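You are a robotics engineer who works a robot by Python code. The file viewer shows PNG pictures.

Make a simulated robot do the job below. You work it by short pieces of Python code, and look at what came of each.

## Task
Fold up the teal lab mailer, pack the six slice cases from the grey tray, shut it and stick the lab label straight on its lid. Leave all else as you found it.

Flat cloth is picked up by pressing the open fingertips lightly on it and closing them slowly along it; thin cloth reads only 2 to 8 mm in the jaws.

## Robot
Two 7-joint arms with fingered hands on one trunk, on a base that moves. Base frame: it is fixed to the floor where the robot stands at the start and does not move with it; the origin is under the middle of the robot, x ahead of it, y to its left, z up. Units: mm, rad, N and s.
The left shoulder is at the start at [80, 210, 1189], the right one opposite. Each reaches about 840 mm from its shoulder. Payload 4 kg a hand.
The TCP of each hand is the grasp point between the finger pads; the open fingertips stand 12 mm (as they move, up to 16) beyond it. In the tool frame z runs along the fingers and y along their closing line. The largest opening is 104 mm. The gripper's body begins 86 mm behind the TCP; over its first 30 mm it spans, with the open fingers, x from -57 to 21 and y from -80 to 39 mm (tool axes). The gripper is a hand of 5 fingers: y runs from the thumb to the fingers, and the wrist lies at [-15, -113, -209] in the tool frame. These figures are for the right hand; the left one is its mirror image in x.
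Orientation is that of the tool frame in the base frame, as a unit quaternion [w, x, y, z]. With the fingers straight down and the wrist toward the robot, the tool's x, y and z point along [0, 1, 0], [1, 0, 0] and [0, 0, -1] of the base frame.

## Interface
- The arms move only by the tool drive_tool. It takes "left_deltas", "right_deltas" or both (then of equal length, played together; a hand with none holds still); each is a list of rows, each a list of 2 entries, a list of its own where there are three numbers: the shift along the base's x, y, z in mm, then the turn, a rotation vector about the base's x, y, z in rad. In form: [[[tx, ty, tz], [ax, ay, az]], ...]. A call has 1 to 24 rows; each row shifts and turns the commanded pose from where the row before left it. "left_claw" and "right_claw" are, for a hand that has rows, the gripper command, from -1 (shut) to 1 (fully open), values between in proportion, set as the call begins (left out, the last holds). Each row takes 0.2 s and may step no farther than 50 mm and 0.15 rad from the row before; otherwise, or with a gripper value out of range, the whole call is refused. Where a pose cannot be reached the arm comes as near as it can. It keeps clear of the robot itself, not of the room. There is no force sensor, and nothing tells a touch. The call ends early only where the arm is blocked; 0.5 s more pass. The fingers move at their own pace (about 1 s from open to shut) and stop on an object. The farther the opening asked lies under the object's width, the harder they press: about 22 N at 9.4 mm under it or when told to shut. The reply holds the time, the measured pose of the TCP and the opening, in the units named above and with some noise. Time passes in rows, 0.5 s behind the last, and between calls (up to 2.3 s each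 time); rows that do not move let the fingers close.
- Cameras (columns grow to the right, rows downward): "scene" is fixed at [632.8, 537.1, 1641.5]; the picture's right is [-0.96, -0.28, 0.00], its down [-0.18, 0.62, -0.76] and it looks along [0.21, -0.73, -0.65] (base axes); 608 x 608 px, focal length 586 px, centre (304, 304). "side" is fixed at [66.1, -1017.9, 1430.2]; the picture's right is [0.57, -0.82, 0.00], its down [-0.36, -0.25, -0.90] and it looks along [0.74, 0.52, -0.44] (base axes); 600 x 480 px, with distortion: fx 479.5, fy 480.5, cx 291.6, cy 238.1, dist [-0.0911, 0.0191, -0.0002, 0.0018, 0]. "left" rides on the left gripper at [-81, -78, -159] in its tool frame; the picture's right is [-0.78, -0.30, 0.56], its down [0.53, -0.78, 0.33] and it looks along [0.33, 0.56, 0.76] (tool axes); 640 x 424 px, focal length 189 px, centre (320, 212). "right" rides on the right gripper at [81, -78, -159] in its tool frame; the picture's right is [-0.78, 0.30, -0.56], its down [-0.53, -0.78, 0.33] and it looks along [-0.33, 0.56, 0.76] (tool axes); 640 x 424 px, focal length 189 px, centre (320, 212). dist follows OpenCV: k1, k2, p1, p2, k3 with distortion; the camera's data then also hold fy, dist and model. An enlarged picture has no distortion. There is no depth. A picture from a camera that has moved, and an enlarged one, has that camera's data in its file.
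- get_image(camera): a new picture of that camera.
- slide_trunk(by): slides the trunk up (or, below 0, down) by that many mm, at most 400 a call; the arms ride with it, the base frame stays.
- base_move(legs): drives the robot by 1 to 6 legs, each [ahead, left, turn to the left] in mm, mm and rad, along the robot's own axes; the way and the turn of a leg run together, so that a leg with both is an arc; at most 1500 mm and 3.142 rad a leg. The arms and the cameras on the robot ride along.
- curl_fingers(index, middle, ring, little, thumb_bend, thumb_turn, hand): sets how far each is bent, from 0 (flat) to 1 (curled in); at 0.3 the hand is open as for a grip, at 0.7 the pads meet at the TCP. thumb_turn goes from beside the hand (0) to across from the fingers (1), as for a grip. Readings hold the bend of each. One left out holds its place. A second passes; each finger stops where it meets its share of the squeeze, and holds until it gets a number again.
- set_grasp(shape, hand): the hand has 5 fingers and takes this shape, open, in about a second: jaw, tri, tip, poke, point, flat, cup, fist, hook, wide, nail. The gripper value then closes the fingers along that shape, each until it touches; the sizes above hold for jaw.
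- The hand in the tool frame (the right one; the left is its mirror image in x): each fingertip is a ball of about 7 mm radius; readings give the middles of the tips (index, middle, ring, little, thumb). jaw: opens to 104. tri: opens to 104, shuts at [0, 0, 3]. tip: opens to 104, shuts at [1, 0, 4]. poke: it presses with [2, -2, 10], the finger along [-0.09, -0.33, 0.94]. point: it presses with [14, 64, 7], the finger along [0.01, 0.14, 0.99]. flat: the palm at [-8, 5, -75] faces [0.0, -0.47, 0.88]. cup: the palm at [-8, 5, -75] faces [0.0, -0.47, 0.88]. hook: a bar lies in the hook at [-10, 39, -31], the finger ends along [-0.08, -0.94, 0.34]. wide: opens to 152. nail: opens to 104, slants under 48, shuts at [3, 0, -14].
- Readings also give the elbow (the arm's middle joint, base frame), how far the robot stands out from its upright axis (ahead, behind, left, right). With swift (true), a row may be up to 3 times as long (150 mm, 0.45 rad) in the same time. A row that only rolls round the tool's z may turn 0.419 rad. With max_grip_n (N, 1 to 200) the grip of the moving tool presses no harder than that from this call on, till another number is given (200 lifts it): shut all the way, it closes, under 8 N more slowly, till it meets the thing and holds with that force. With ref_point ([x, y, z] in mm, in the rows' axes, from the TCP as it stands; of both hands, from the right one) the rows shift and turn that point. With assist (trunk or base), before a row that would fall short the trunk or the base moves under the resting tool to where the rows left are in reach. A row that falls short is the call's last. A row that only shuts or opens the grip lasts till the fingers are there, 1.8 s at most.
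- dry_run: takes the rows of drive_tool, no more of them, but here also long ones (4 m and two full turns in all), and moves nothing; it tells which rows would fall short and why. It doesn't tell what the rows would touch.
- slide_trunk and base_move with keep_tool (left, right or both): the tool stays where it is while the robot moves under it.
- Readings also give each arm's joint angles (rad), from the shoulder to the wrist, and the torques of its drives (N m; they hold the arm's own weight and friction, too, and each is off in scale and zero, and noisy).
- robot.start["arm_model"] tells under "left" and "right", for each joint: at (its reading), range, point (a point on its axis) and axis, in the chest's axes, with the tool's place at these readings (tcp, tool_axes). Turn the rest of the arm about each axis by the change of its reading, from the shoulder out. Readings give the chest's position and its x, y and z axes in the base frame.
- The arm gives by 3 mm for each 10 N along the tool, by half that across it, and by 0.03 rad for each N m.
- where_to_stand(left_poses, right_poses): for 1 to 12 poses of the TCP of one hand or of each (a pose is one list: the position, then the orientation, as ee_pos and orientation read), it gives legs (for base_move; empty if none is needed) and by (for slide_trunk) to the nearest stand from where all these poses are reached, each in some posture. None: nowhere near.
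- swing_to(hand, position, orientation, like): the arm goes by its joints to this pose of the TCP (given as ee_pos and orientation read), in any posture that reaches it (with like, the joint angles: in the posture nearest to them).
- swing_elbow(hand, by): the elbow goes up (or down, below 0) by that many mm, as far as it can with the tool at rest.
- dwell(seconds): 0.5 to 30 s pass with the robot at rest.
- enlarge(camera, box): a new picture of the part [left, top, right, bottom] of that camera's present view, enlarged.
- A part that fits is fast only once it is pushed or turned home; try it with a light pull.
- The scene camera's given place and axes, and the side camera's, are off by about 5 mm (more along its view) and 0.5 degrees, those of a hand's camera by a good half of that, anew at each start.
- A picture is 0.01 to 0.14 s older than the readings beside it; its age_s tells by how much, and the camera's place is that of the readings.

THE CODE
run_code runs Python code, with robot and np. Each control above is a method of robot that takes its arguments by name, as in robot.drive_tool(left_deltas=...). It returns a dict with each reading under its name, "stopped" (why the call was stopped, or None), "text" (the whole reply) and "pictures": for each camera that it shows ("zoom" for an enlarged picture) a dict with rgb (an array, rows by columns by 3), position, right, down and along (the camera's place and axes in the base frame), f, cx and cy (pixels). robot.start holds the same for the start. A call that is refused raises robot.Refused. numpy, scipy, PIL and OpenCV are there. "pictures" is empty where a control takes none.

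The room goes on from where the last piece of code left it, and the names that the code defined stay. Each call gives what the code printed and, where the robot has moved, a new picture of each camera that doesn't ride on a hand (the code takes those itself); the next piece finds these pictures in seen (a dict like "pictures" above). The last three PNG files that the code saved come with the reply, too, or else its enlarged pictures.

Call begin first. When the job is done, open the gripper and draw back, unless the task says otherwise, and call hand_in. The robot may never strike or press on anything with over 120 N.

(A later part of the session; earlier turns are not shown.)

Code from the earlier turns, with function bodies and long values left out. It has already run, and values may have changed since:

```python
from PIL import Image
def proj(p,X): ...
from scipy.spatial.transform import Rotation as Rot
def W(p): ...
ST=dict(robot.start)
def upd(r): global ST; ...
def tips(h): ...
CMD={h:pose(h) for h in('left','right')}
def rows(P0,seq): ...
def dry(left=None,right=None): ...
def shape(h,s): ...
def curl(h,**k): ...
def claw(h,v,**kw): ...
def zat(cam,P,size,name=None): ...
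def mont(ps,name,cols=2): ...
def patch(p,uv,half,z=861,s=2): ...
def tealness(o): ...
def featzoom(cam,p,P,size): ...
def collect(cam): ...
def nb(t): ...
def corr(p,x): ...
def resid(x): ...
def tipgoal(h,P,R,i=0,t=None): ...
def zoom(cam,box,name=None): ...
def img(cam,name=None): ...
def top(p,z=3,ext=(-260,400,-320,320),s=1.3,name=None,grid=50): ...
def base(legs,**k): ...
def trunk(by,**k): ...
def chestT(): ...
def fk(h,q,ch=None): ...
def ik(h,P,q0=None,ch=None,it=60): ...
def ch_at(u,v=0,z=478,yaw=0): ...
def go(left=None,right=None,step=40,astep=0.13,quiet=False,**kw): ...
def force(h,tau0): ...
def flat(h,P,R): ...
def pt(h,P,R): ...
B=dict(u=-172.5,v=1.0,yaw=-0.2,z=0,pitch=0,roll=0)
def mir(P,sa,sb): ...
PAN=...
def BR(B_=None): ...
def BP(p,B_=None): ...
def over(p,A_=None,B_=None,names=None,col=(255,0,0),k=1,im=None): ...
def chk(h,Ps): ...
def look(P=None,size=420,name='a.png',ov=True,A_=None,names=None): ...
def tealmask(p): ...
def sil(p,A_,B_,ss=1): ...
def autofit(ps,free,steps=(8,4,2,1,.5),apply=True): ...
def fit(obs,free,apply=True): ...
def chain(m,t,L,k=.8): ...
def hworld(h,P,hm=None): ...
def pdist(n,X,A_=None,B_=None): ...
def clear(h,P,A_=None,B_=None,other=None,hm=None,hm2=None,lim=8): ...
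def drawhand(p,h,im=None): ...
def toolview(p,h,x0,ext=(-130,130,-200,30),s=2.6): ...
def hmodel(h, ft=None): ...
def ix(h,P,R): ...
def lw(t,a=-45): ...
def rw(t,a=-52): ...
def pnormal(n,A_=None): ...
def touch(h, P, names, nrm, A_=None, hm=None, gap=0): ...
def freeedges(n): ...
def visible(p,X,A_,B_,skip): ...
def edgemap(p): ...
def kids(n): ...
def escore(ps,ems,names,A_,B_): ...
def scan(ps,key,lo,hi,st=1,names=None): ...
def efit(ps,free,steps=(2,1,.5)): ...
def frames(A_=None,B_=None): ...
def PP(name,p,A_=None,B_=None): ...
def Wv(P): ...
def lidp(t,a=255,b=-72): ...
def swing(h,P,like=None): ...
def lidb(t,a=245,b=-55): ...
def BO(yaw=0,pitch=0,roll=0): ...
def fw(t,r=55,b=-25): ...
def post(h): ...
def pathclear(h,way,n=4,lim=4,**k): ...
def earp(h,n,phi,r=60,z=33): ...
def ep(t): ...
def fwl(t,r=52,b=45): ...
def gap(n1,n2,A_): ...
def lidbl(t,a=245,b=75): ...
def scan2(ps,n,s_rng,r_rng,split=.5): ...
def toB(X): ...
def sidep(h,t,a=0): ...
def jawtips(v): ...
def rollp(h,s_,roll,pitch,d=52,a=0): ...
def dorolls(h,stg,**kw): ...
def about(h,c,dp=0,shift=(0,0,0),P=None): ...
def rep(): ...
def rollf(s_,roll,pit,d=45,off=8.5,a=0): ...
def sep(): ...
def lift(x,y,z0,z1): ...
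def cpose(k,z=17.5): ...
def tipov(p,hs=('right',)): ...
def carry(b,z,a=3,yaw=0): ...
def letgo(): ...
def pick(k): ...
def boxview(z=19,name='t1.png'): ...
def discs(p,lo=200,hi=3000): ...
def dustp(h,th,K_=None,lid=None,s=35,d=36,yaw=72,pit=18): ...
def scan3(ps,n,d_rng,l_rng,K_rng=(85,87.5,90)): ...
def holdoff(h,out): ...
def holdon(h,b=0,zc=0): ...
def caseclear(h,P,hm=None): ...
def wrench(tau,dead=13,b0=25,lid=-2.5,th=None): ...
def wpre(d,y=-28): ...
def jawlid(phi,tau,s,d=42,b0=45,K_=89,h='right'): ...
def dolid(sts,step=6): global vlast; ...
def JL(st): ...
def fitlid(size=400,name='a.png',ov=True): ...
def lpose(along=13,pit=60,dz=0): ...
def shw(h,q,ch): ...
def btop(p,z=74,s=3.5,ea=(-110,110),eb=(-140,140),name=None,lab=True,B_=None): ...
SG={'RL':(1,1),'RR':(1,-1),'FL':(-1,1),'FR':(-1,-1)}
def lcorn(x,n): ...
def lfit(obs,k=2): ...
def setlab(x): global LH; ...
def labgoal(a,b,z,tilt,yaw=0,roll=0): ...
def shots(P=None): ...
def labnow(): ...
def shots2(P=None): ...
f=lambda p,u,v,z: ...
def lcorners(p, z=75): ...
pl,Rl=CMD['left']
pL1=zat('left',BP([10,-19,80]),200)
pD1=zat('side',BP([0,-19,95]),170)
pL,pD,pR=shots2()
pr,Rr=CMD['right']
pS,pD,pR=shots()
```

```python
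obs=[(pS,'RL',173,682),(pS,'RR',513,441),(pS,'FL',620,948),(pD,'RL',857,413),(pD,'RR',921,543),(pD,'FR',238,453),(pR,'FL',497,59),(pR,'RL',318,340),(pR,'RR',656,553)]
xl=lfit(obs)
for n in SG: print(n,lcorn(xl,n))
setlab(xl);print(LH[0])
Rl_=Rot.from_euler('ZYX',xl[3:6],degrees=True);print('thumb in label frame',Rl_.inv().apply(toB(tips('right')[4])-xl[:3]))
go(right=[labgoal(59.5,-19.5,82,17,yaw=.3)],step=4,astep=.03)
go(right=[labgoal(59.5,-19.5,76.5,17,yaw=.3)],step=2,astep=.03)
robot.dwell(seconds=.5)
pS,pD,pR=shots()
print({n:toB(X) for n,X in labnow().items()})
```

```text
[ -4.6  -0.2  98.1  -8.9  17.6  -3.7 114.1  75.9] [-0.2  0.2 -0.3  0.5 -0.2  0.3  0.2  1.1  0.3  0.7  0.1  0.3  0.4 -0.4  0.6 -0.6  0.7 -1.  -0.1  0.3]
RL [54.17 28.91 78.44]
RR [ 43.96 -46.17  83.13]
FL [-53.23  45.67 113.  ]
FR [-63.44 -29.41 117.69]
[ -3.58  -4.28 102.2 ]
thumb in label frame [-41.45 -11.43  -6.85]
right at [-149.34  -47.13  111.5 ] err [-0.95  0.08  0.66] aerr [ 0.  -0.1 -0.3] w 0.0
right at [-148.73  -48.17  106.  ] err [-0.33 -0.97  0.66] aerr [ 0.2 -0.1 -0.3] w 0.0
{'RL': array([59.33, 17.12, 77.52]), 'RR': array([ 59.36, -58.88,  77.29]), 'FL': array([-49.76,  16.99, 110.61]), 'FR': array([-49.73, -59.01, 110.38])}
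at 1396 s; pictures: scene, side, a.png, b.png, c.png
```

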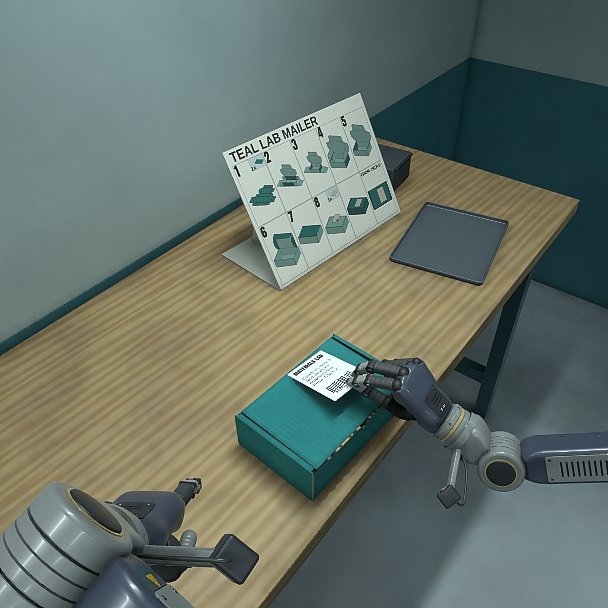

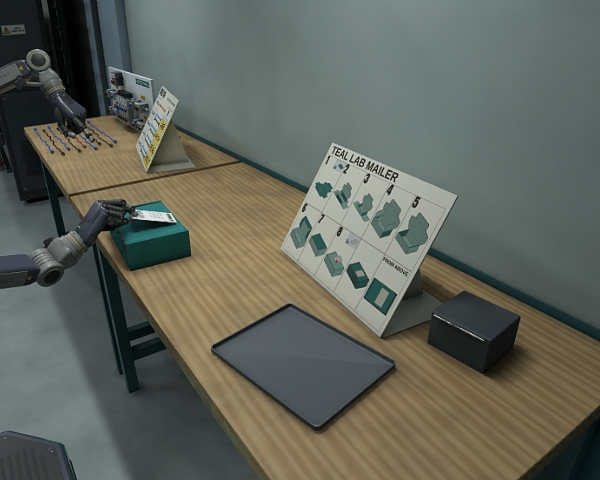

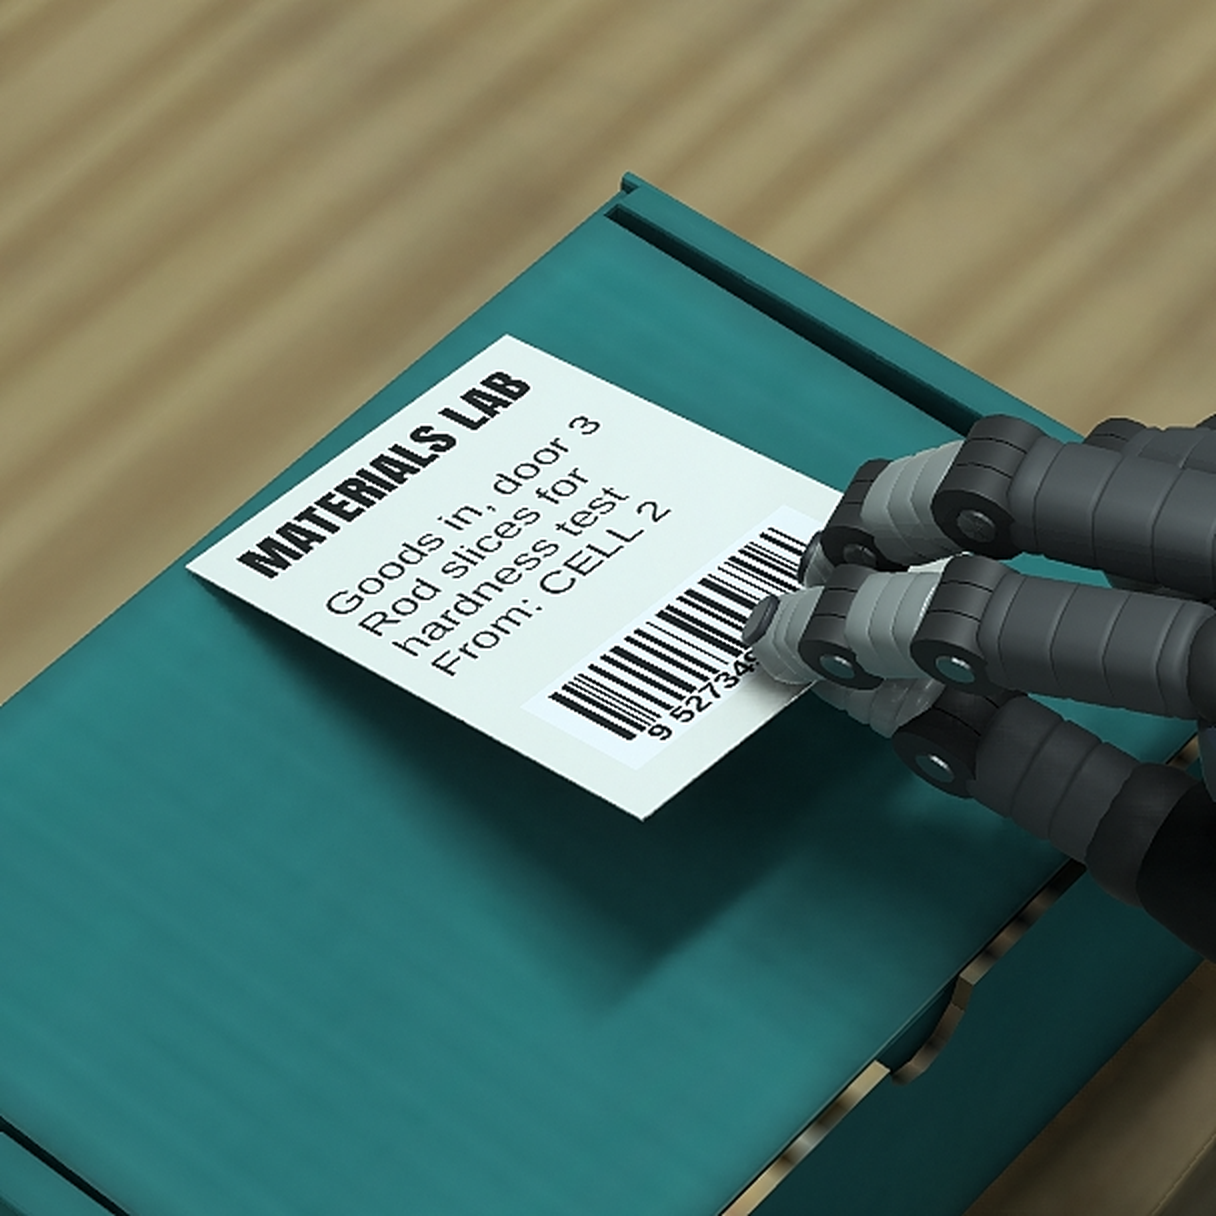

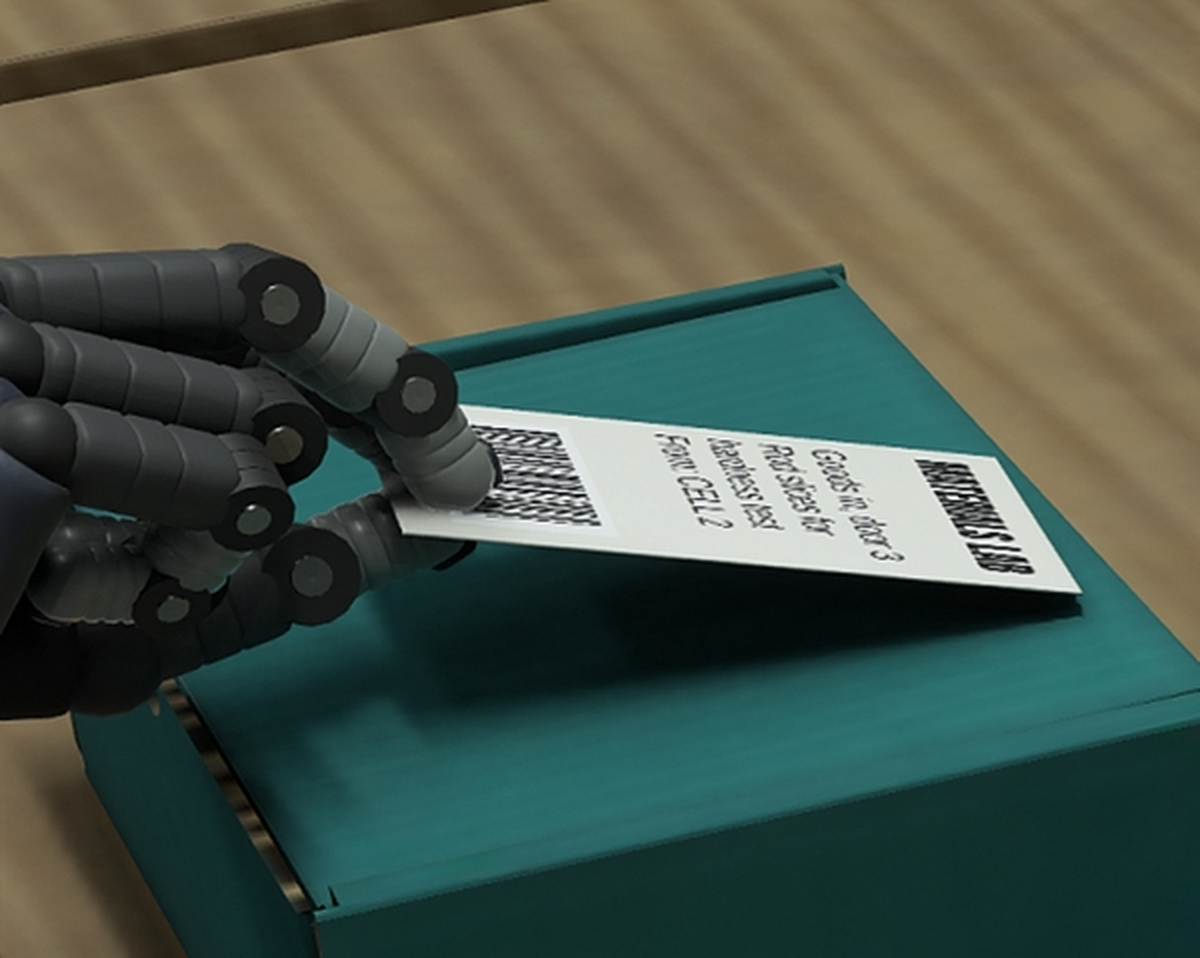

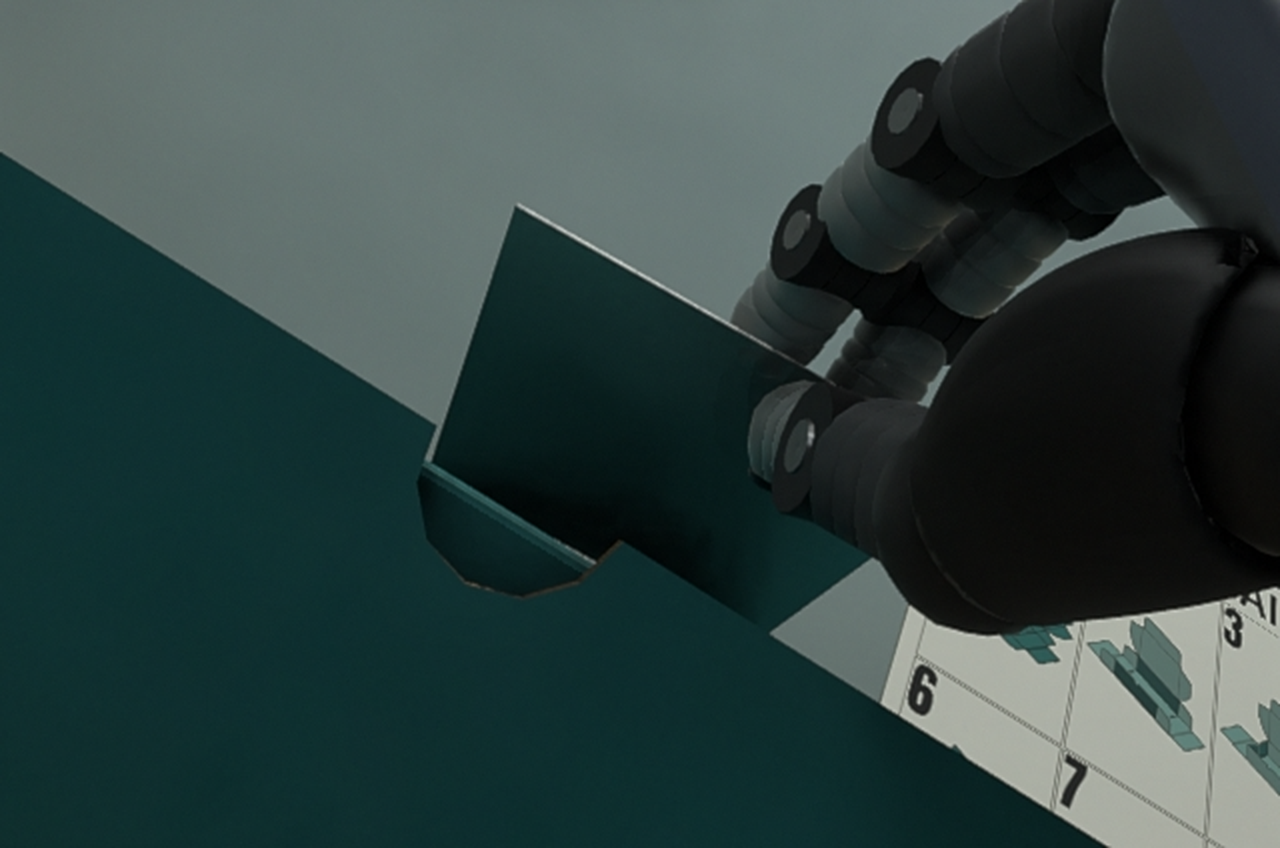

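```python
obs=[(pS,'RL',186,567),(pS,'RR',506,334),(pS,'FL',643,821),(pD,'RL',997,458),(pD,'RR',1081,594),(pD,'FR',403,533),(pR,'FL',517,205)]
xl=lfit(obs)
for n in SG: print(n,lcorn(xl,n))
setlab(xl);print(LH[0])
Rl_=Rot.from_euler('ZYX',xl[3:6],degrees=True);print('thumb in label frame',Rl_.inv().apply(toB(tips('right')[4])-xl[:3]))
go(right=[labgoal(57.5,-19.0,74.5,15.5,yaw=.3)],step=5,astep=.04,right_claw=-1,max_grip_n=14)
pS,pD,pR=shots()
print({n:toB(X) for n,X in labnow().items()})
for p in (pS,pD,pR): print({n:(proj(p,W(X))*2).round().tolist() for n,X in labnow().items()})
```

```text
[ 14.1 -25.3  91.8  -6.9  15.5  -3.1 113.6  75.6] [-0.1 -0.2 -0.   0.  -0.3  0.1 -0.2  0.4  0.1 -0.3 -0.1  0.2  0.3 -0.1 -0.2  0.2]
RL [72.46  5.69 74.67]
RR [ 64.51 -69.36  78.59]
FL [-36.22  18.79 104.98]
FR [-44.17 -56.25 108.91]
[-15.85  -4.21 109.51]
thumb in label frame [-49.3  -13.59  -6.75]
right at [-158.39  -48.67  105.2 ] err [ 0.63 -0.66  1.97] aerr [ 0.1 -0.   0.4] w 0.0
{'RL': array([57.65, 19.08, 76.54]), 'RR': array([ 58.52, -56.91,  76.45]), 'FL': array([-52.2 ,  17.78, 107.  ]), 'FR': array([-51.33, -58.22, 106.9 ])}
{'RL': [197.0, 647.0], 'RR': [486.0, 397.0], 'FL': [727.0, 862.0], 'FR': [1014.0, 582.0]}
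{'RL': [893.0, 442.0], 'RR': [1027.0, 586.0], 'FL': [254.0, 408.0], 'FR': [363.0, 558.0]}
{'RL': [402.0, 445.0], 'RR': [740.0, 627.0], 'FL': [495.0, 167.0], 'FR': [988.0, 443.0]}
at 1397 s; pictures: scene, side, a.png, b.png, c.png
```

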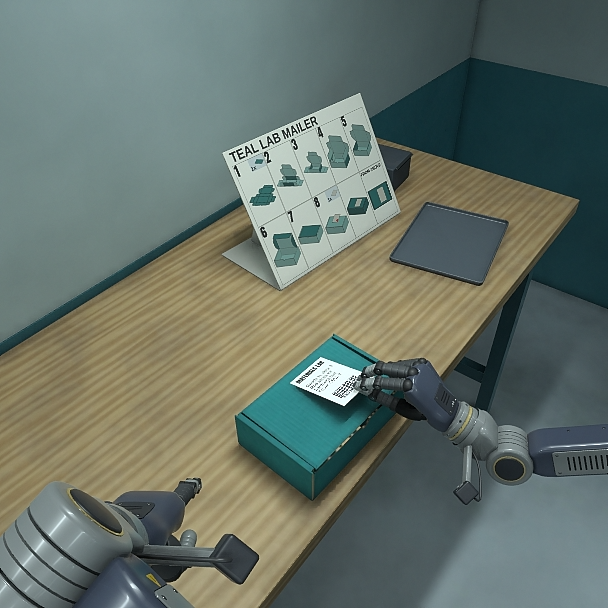

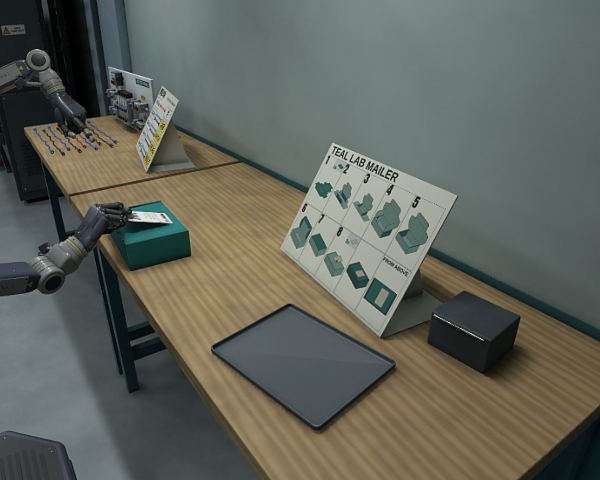

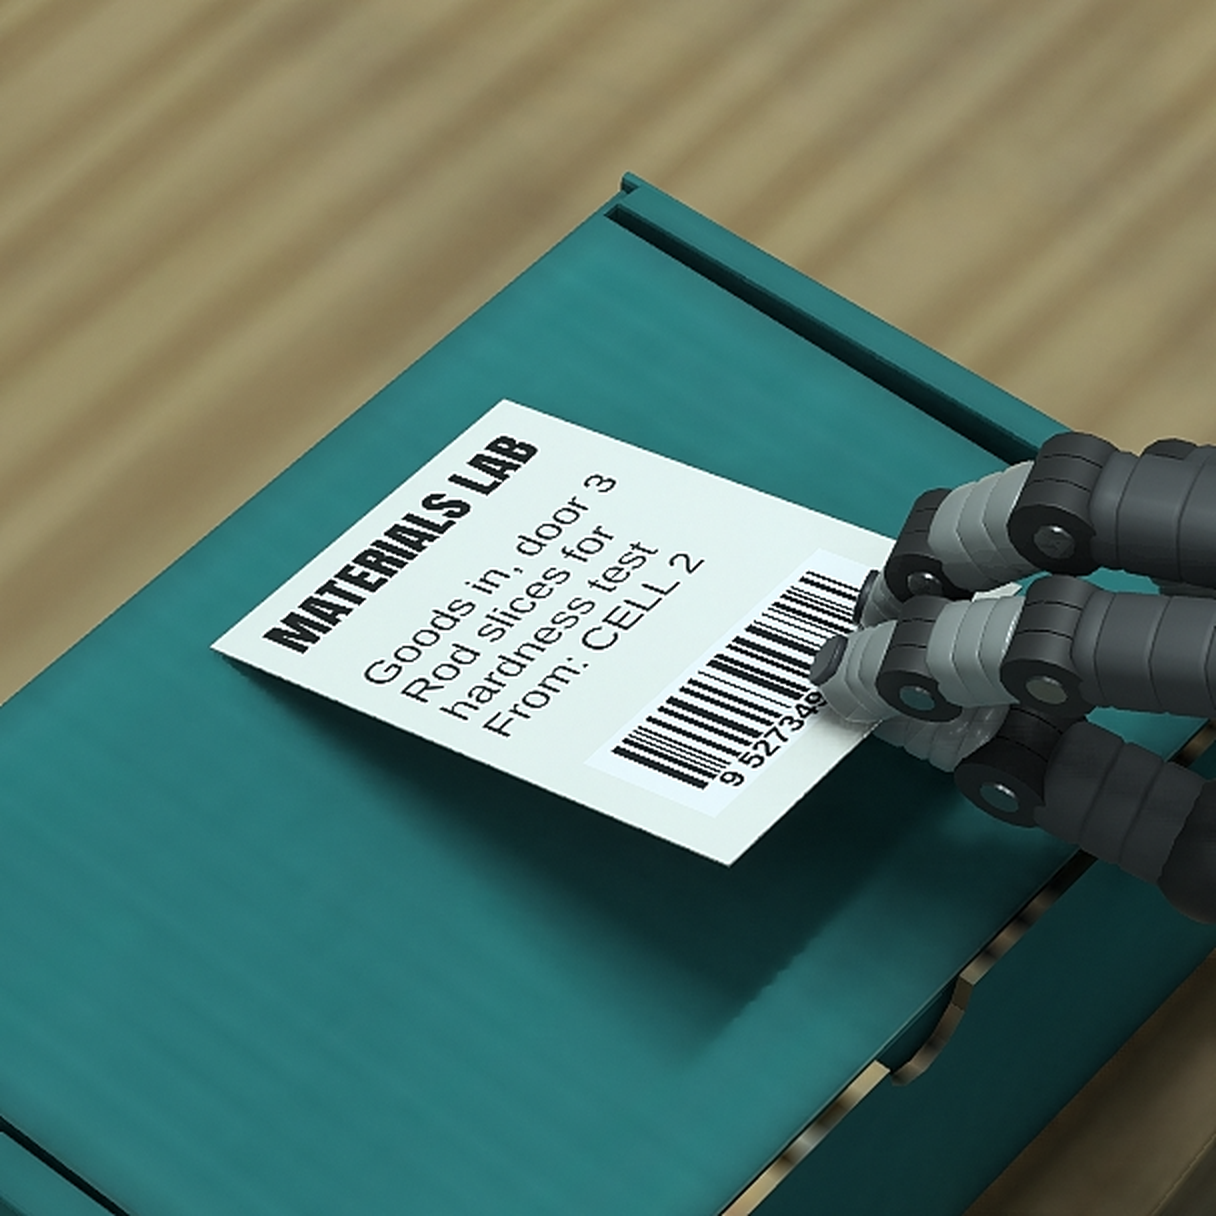

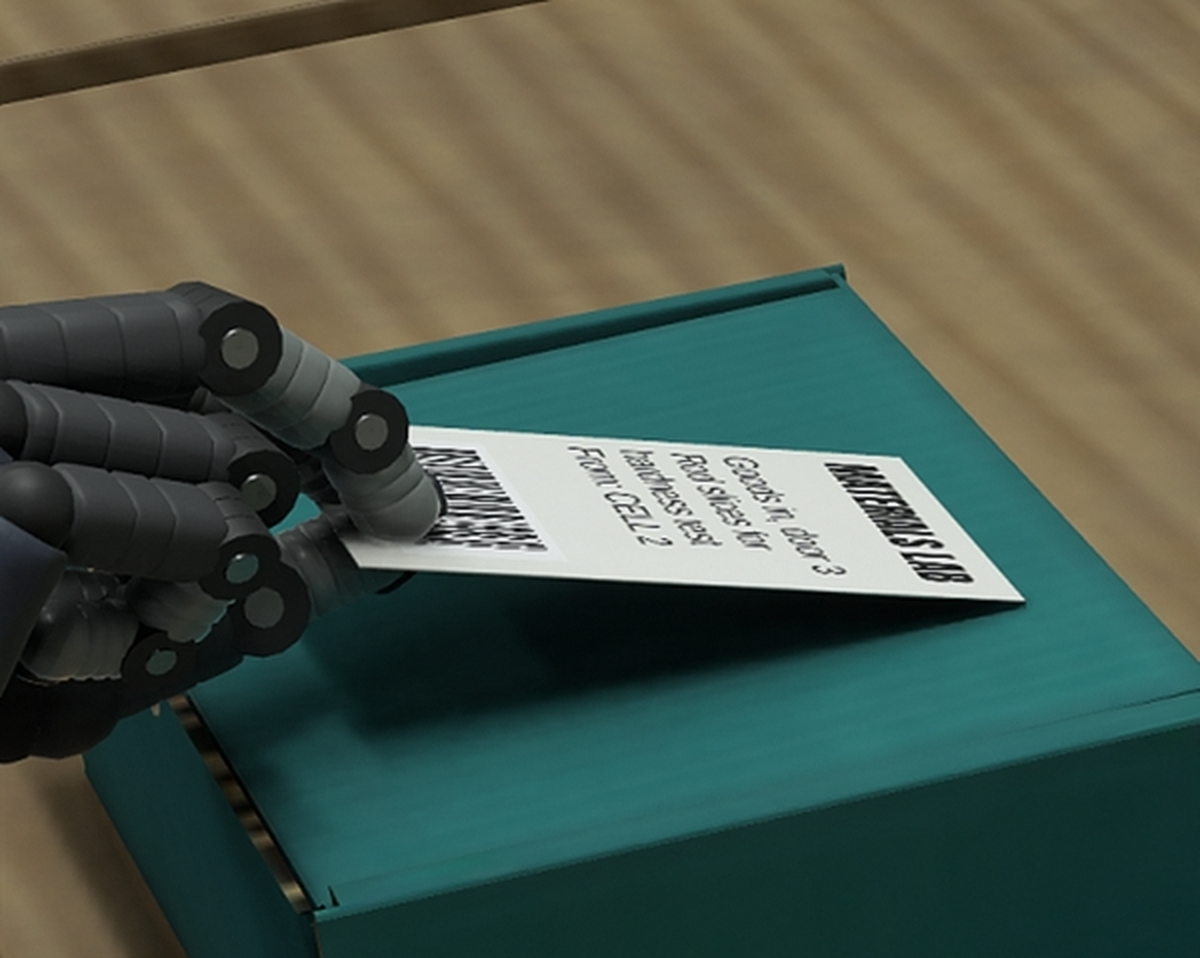

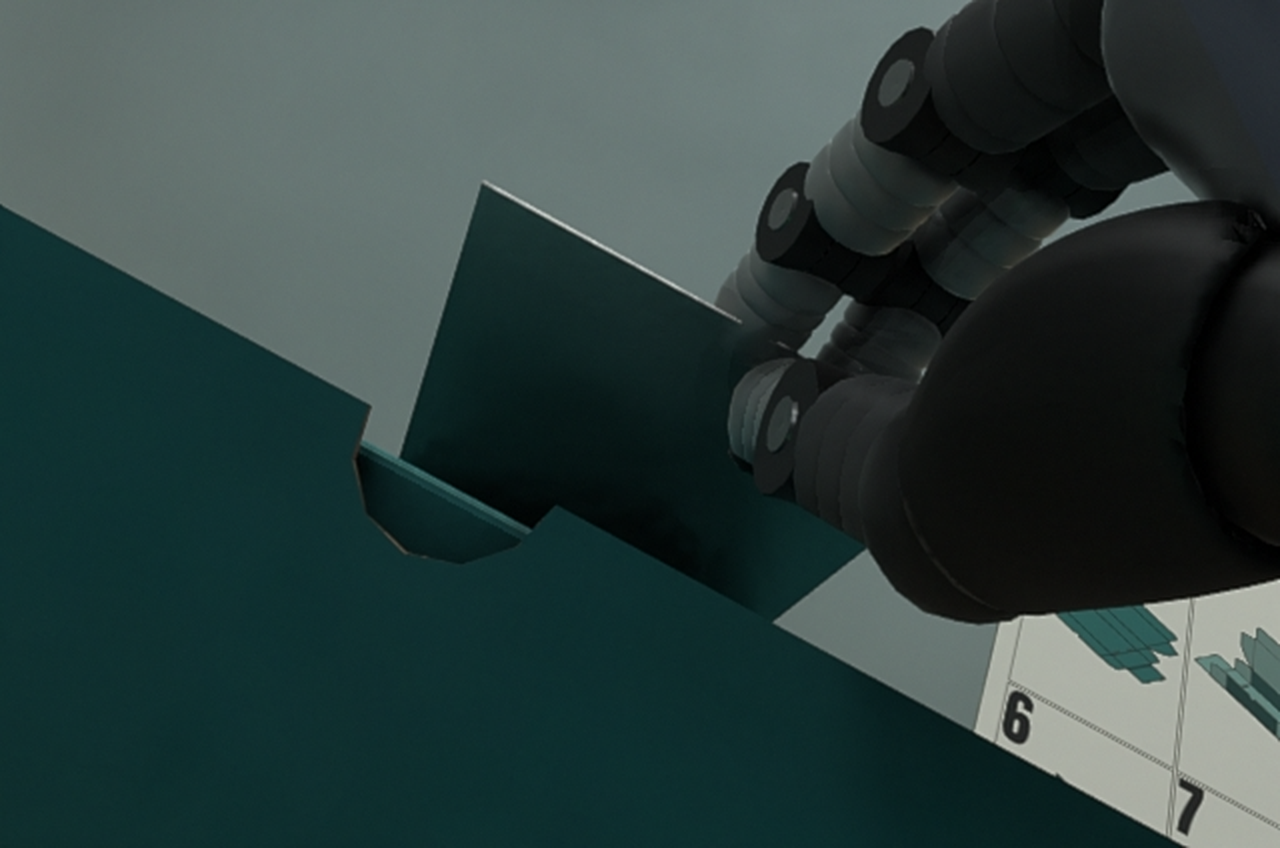

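```python
claw('right',-0.80)
upd(robot.dwell(seconds=.5))
obs=[(pS,'RL',209,648),(pS,'RR',504,400),(pS,'FL',728,865),(pD,'RL',899,458),(pD,'RR',1026,602),(pD,'FR',358,566),(pR,'FL',484,180)]
xl=lfit(obs)
for n in SG: print(n,lcorn(xl,n))
pS,pD,pR=shots()
print(ST['right_gripper_width'],toB(tips('right')[4]))
```

```text
[  2.5 -21.1  90.   -0.6  15.8  -0.5 113.8  76.1] [-0.2 -0.1 -0.2 -0.1 -0.4  0.4 -0.   0.2 -0.2  0.  -0.1  0.1  0.7 -0.  -0.2  0.3]
RL [57.56 16.43 74.17]
RR [ 56.98 -59.7   74.8 ]
FL [-51.9   17.54 105.19]
FR [-52.48 -58.6  105.82]
10.4 [-47.98 -33.6   91.71]
at 1399 s; pictures: scene, side, a.png, b.png, c.png
```

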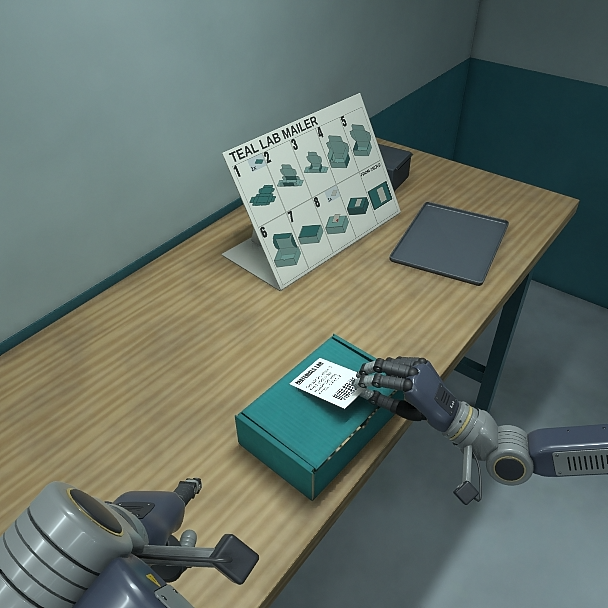

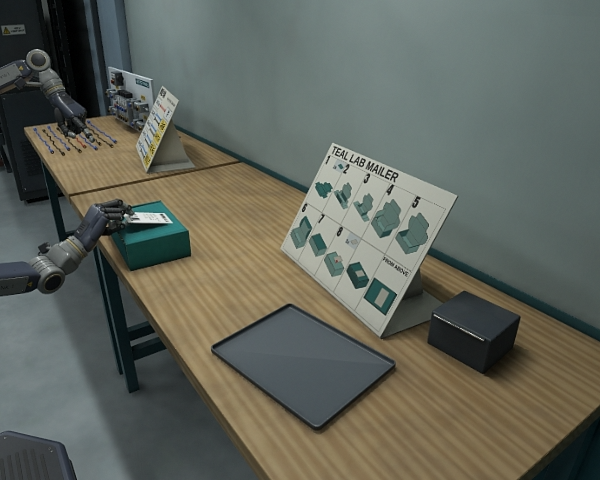

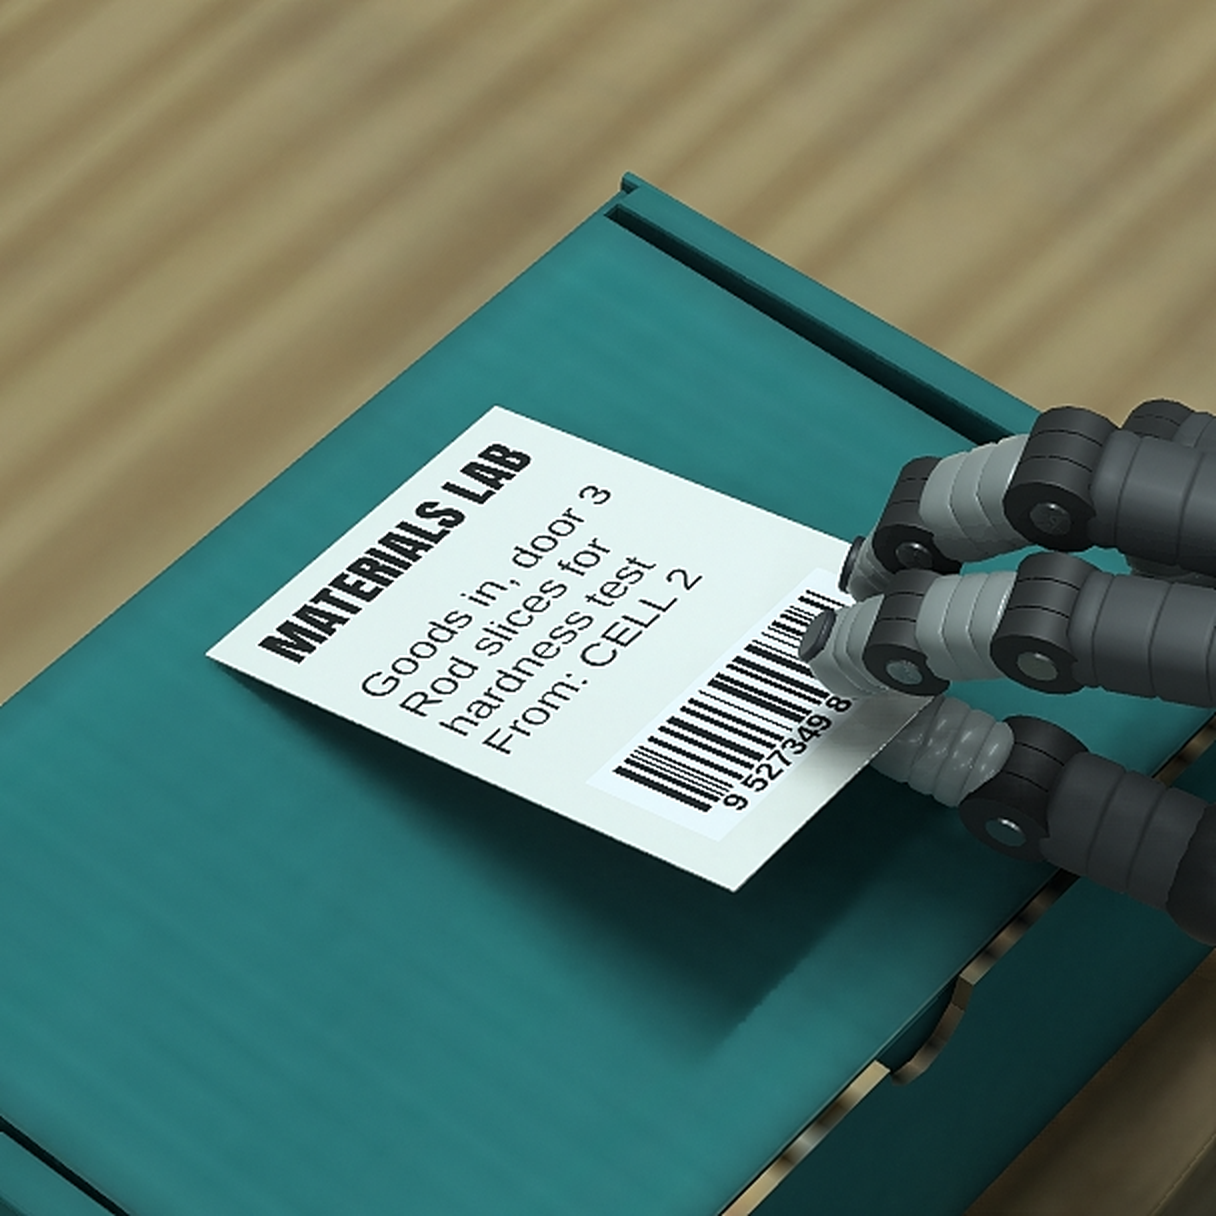

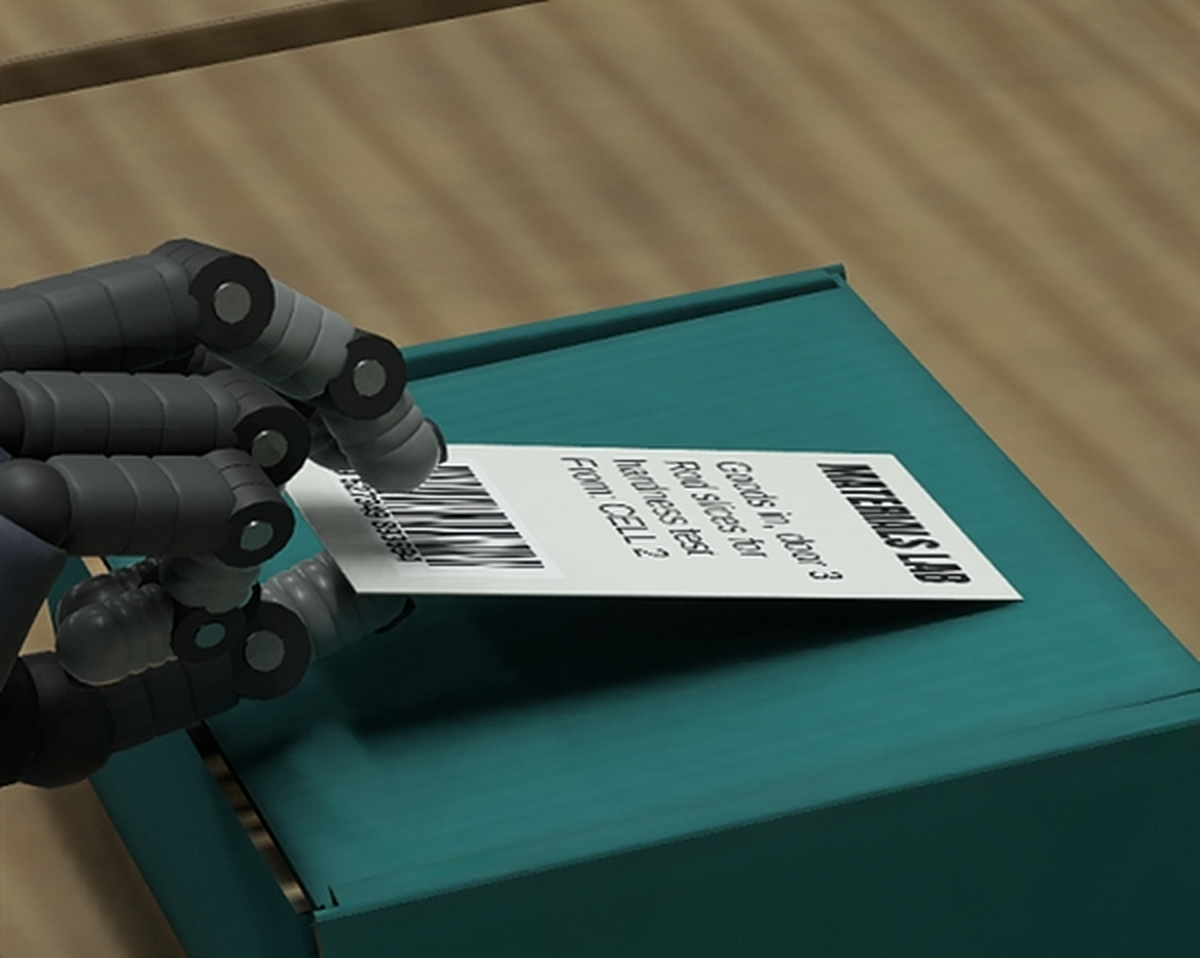

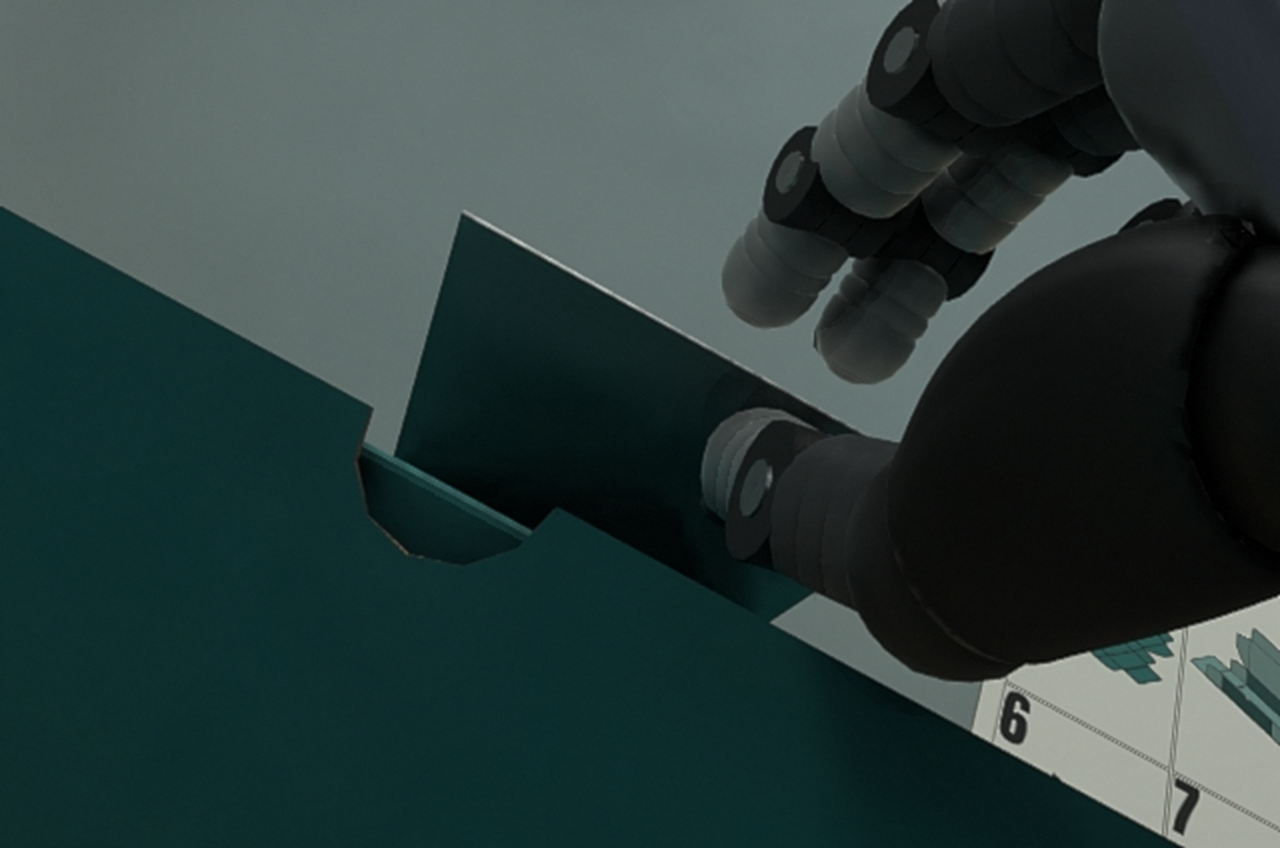

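```python
obs=[(pS,'RL',205,656),(pS,'RR',496,406),(pS,'FL',735,891),(pD,'RL',891,454),(pD,'RR',1023,600),(pD,'FR',357,592),(pR,'FL',463,210)]
xl=lfit(obs)
for n in SG: print(n,lcorn(xl,n))
pr,Rr=CMD['right']
if abs(xl[3])<1.5:
    go(right=[(pr+BR(B).apply([-30,0,1]),Rr),(pr+BR(B).apply([-55,0,8]),Rr)],step=31)
    upd(robot.dwell(seconds=1))
pS=zat('scene',BP([0,0,60]),280);pD=zat('side',BP([0,-19,80]),190)
btop(pS,z=74,name='a.png');Image.fromarray(pD['rgb']).resize((1200,958),Image.LANCZOS).save('b.png')
```

```text
[  1.7 -20.   87.6   0.2  13.4  -0.3 113.4  76. ] [-0.1 -0.1 -0.1 -0.1 -0.4  0.5  0.   0.4 -0.2 -0.2 -0.   0.3  0.7 -0.3 -0.3  0.3]
RL [56.71 18.26 74.3 ]
RR [ 57.11 -57.74  74.67]
FL [-53.64  17.82 100.54]
FR [-53.25 -58.18 100.9 ]
right at [-212.46  -45.64  110.8 ] err [ 1.45 -1.08 -0.43] aerr [ 0.   0.2 -0.2] w 10.4
at 1401 s; pictures: scene, side, a.png, b.png
```

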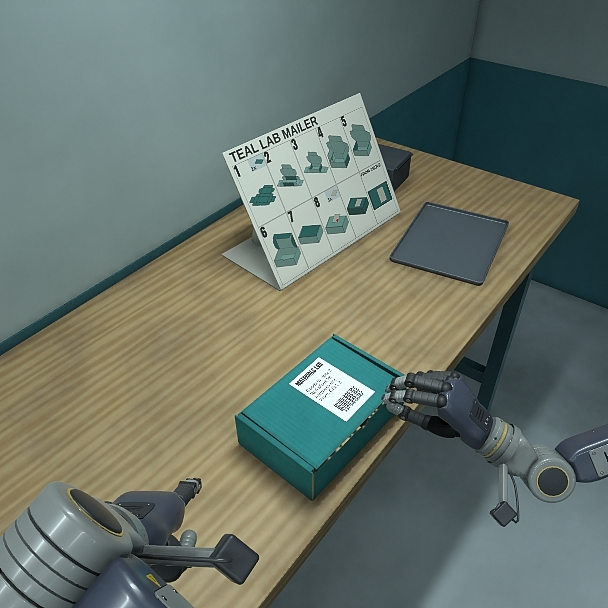

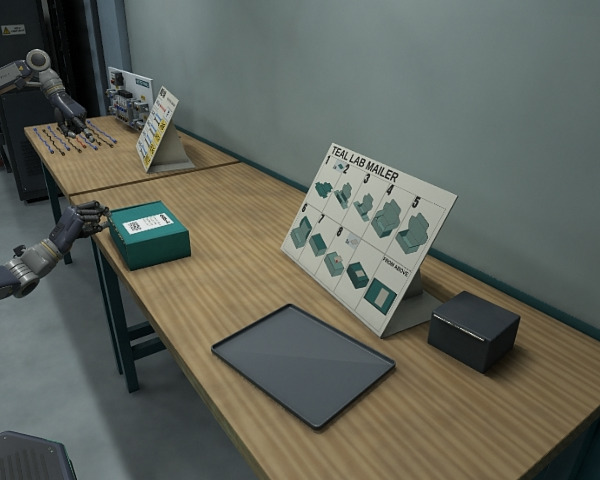

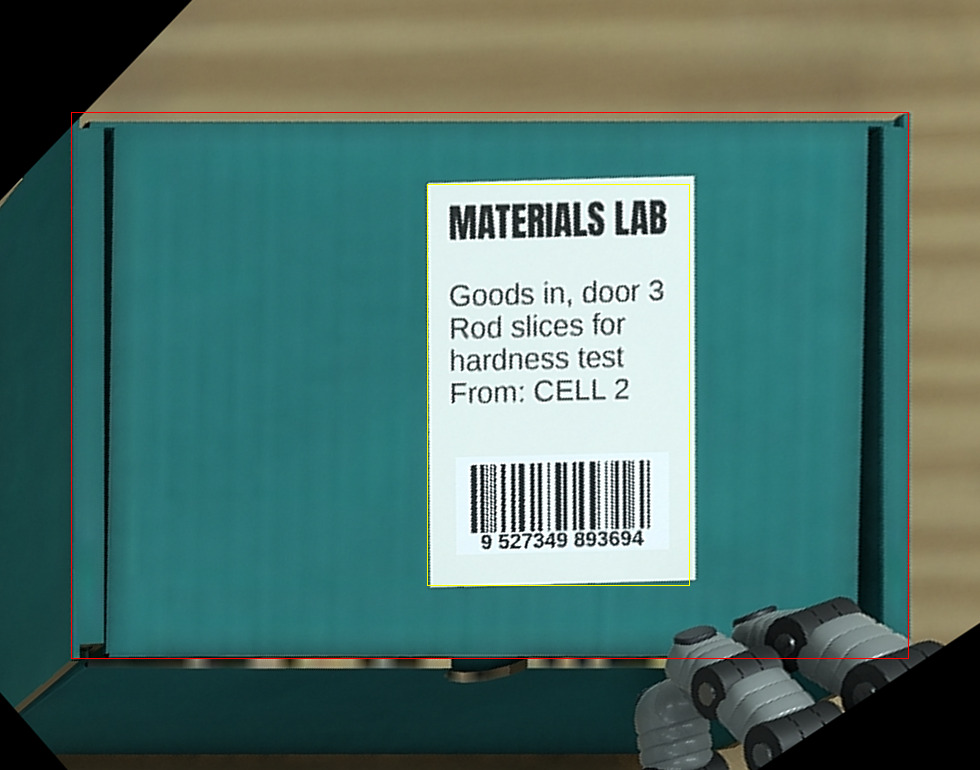

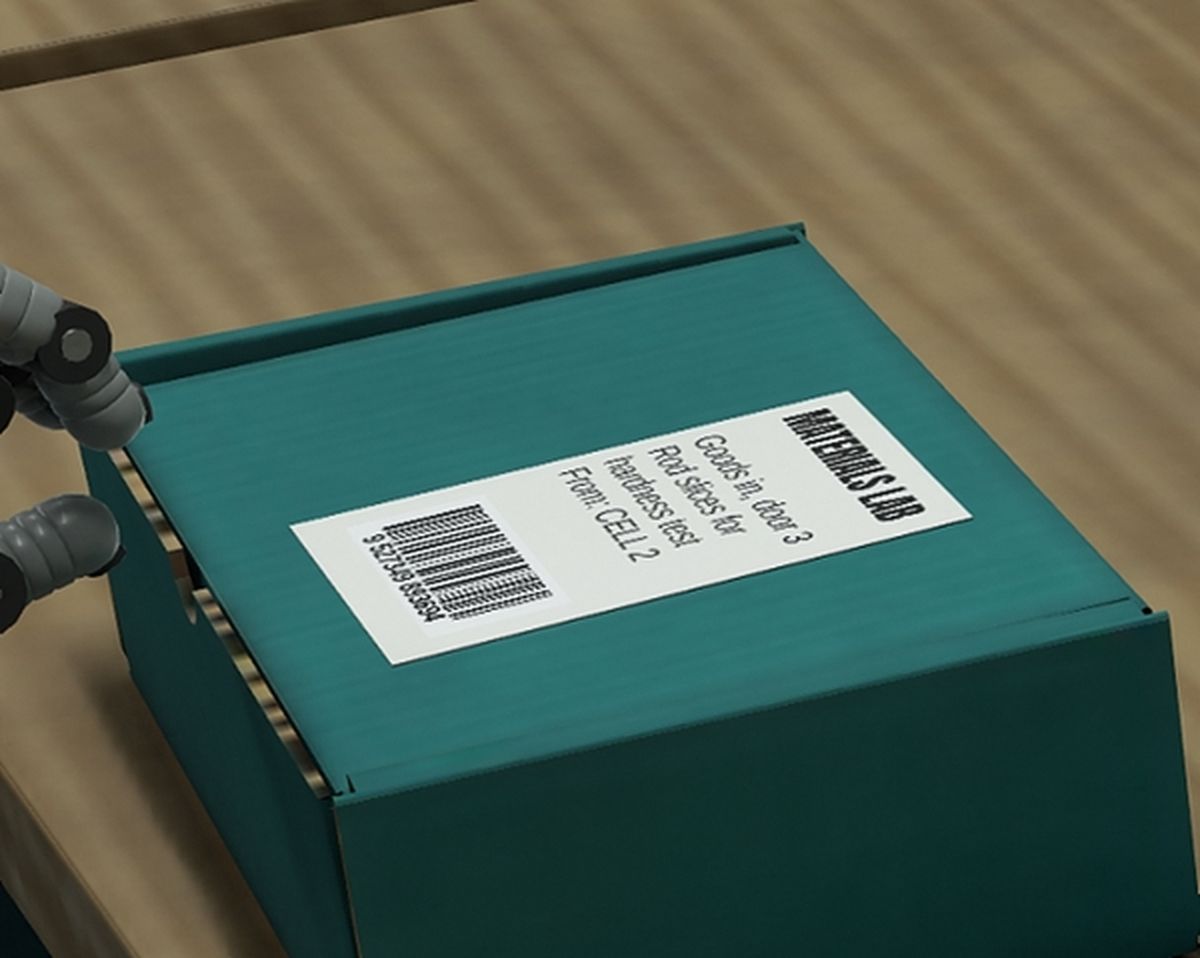

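```python
print({k:(v[3]) for k,v in PAN.items() if k in('lid','tuck','dL','dR')})
pr,Rr=CMD['right']
go(right=(pr+[-10,-10,60],Rr),step=25)
claw('right',-0.3,max_grip_n=200)
shape('right','poke');upd(robot.dwell(seconds=1));print(ST['right_fingertips'],ST['right_bend'])
TK=np.array([2,-2,10.])-7*np.array([-.09,-.33,.94])
RK=BO(10,32)
pk=lambda a,b,z:(BP([a,b,z])-RK.apply(TK),RK)
chk('right',[pk(-40,-19.5,180),pk(40,-19.5,120),pk(40,-19.5,78),pk(-45,-45,74),pk(-45,8,74)])
dry(right=[pk(-40,-19.5,180),pk(40,-19.5,120),pk(40,-19.5,78),pk(-45,-45,74),pk(-45,8,74)])
```

```text
{'lid': [(148, -107), (296, -107), (296, 107), (148, 107)], 'tuck': [(296, -102.5), (342, -102.5), (355, -96), (361, -83), (361, 83), (355, 96), (342, 102.5), (296, 102.5)], 'dL': [(150, 107), (152, 120), (165, 140), (185, 157), (212, 169), (268, 169), (289, 107)], 'dR': [(150, -107), (152, -120), (165, -140), (185, -157), (212, -169), (268, -169), (289, -107)]}
right at [-223.74  -55.32  169.5 ] err [ 0.17 -0.77 -1.73] aerr [0.  0.1 0. ] w 10.4
[[3.7, -0.4, 2.2], [-8.5, -3.8, -46.9], [-24.2, -7.4, -54.4], [-36.5, -8.0, -61.3], [6.1, -3.1, -41.3]] [0.71, 0.93, 0.95, 0.96, 1.0, 1.0]
right [(0, 0), (13, 5), (12, 4), (0, 0), (0, 0)] [ 1.5  -0.48 -1.77  1.52  2.35  0.44 -2.8 ]
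every row is in reach
right fingertips at the last pose, as now bent (base frame): [[732.0, -22.0, 936.0], [702.0, -26.0, 975.0], [691.0, -40.0, 981.0], [683.0, -51.0, 986.0], [709.0, -13.0, 971.0]]
at 1406 s; pictures: scene, side
```

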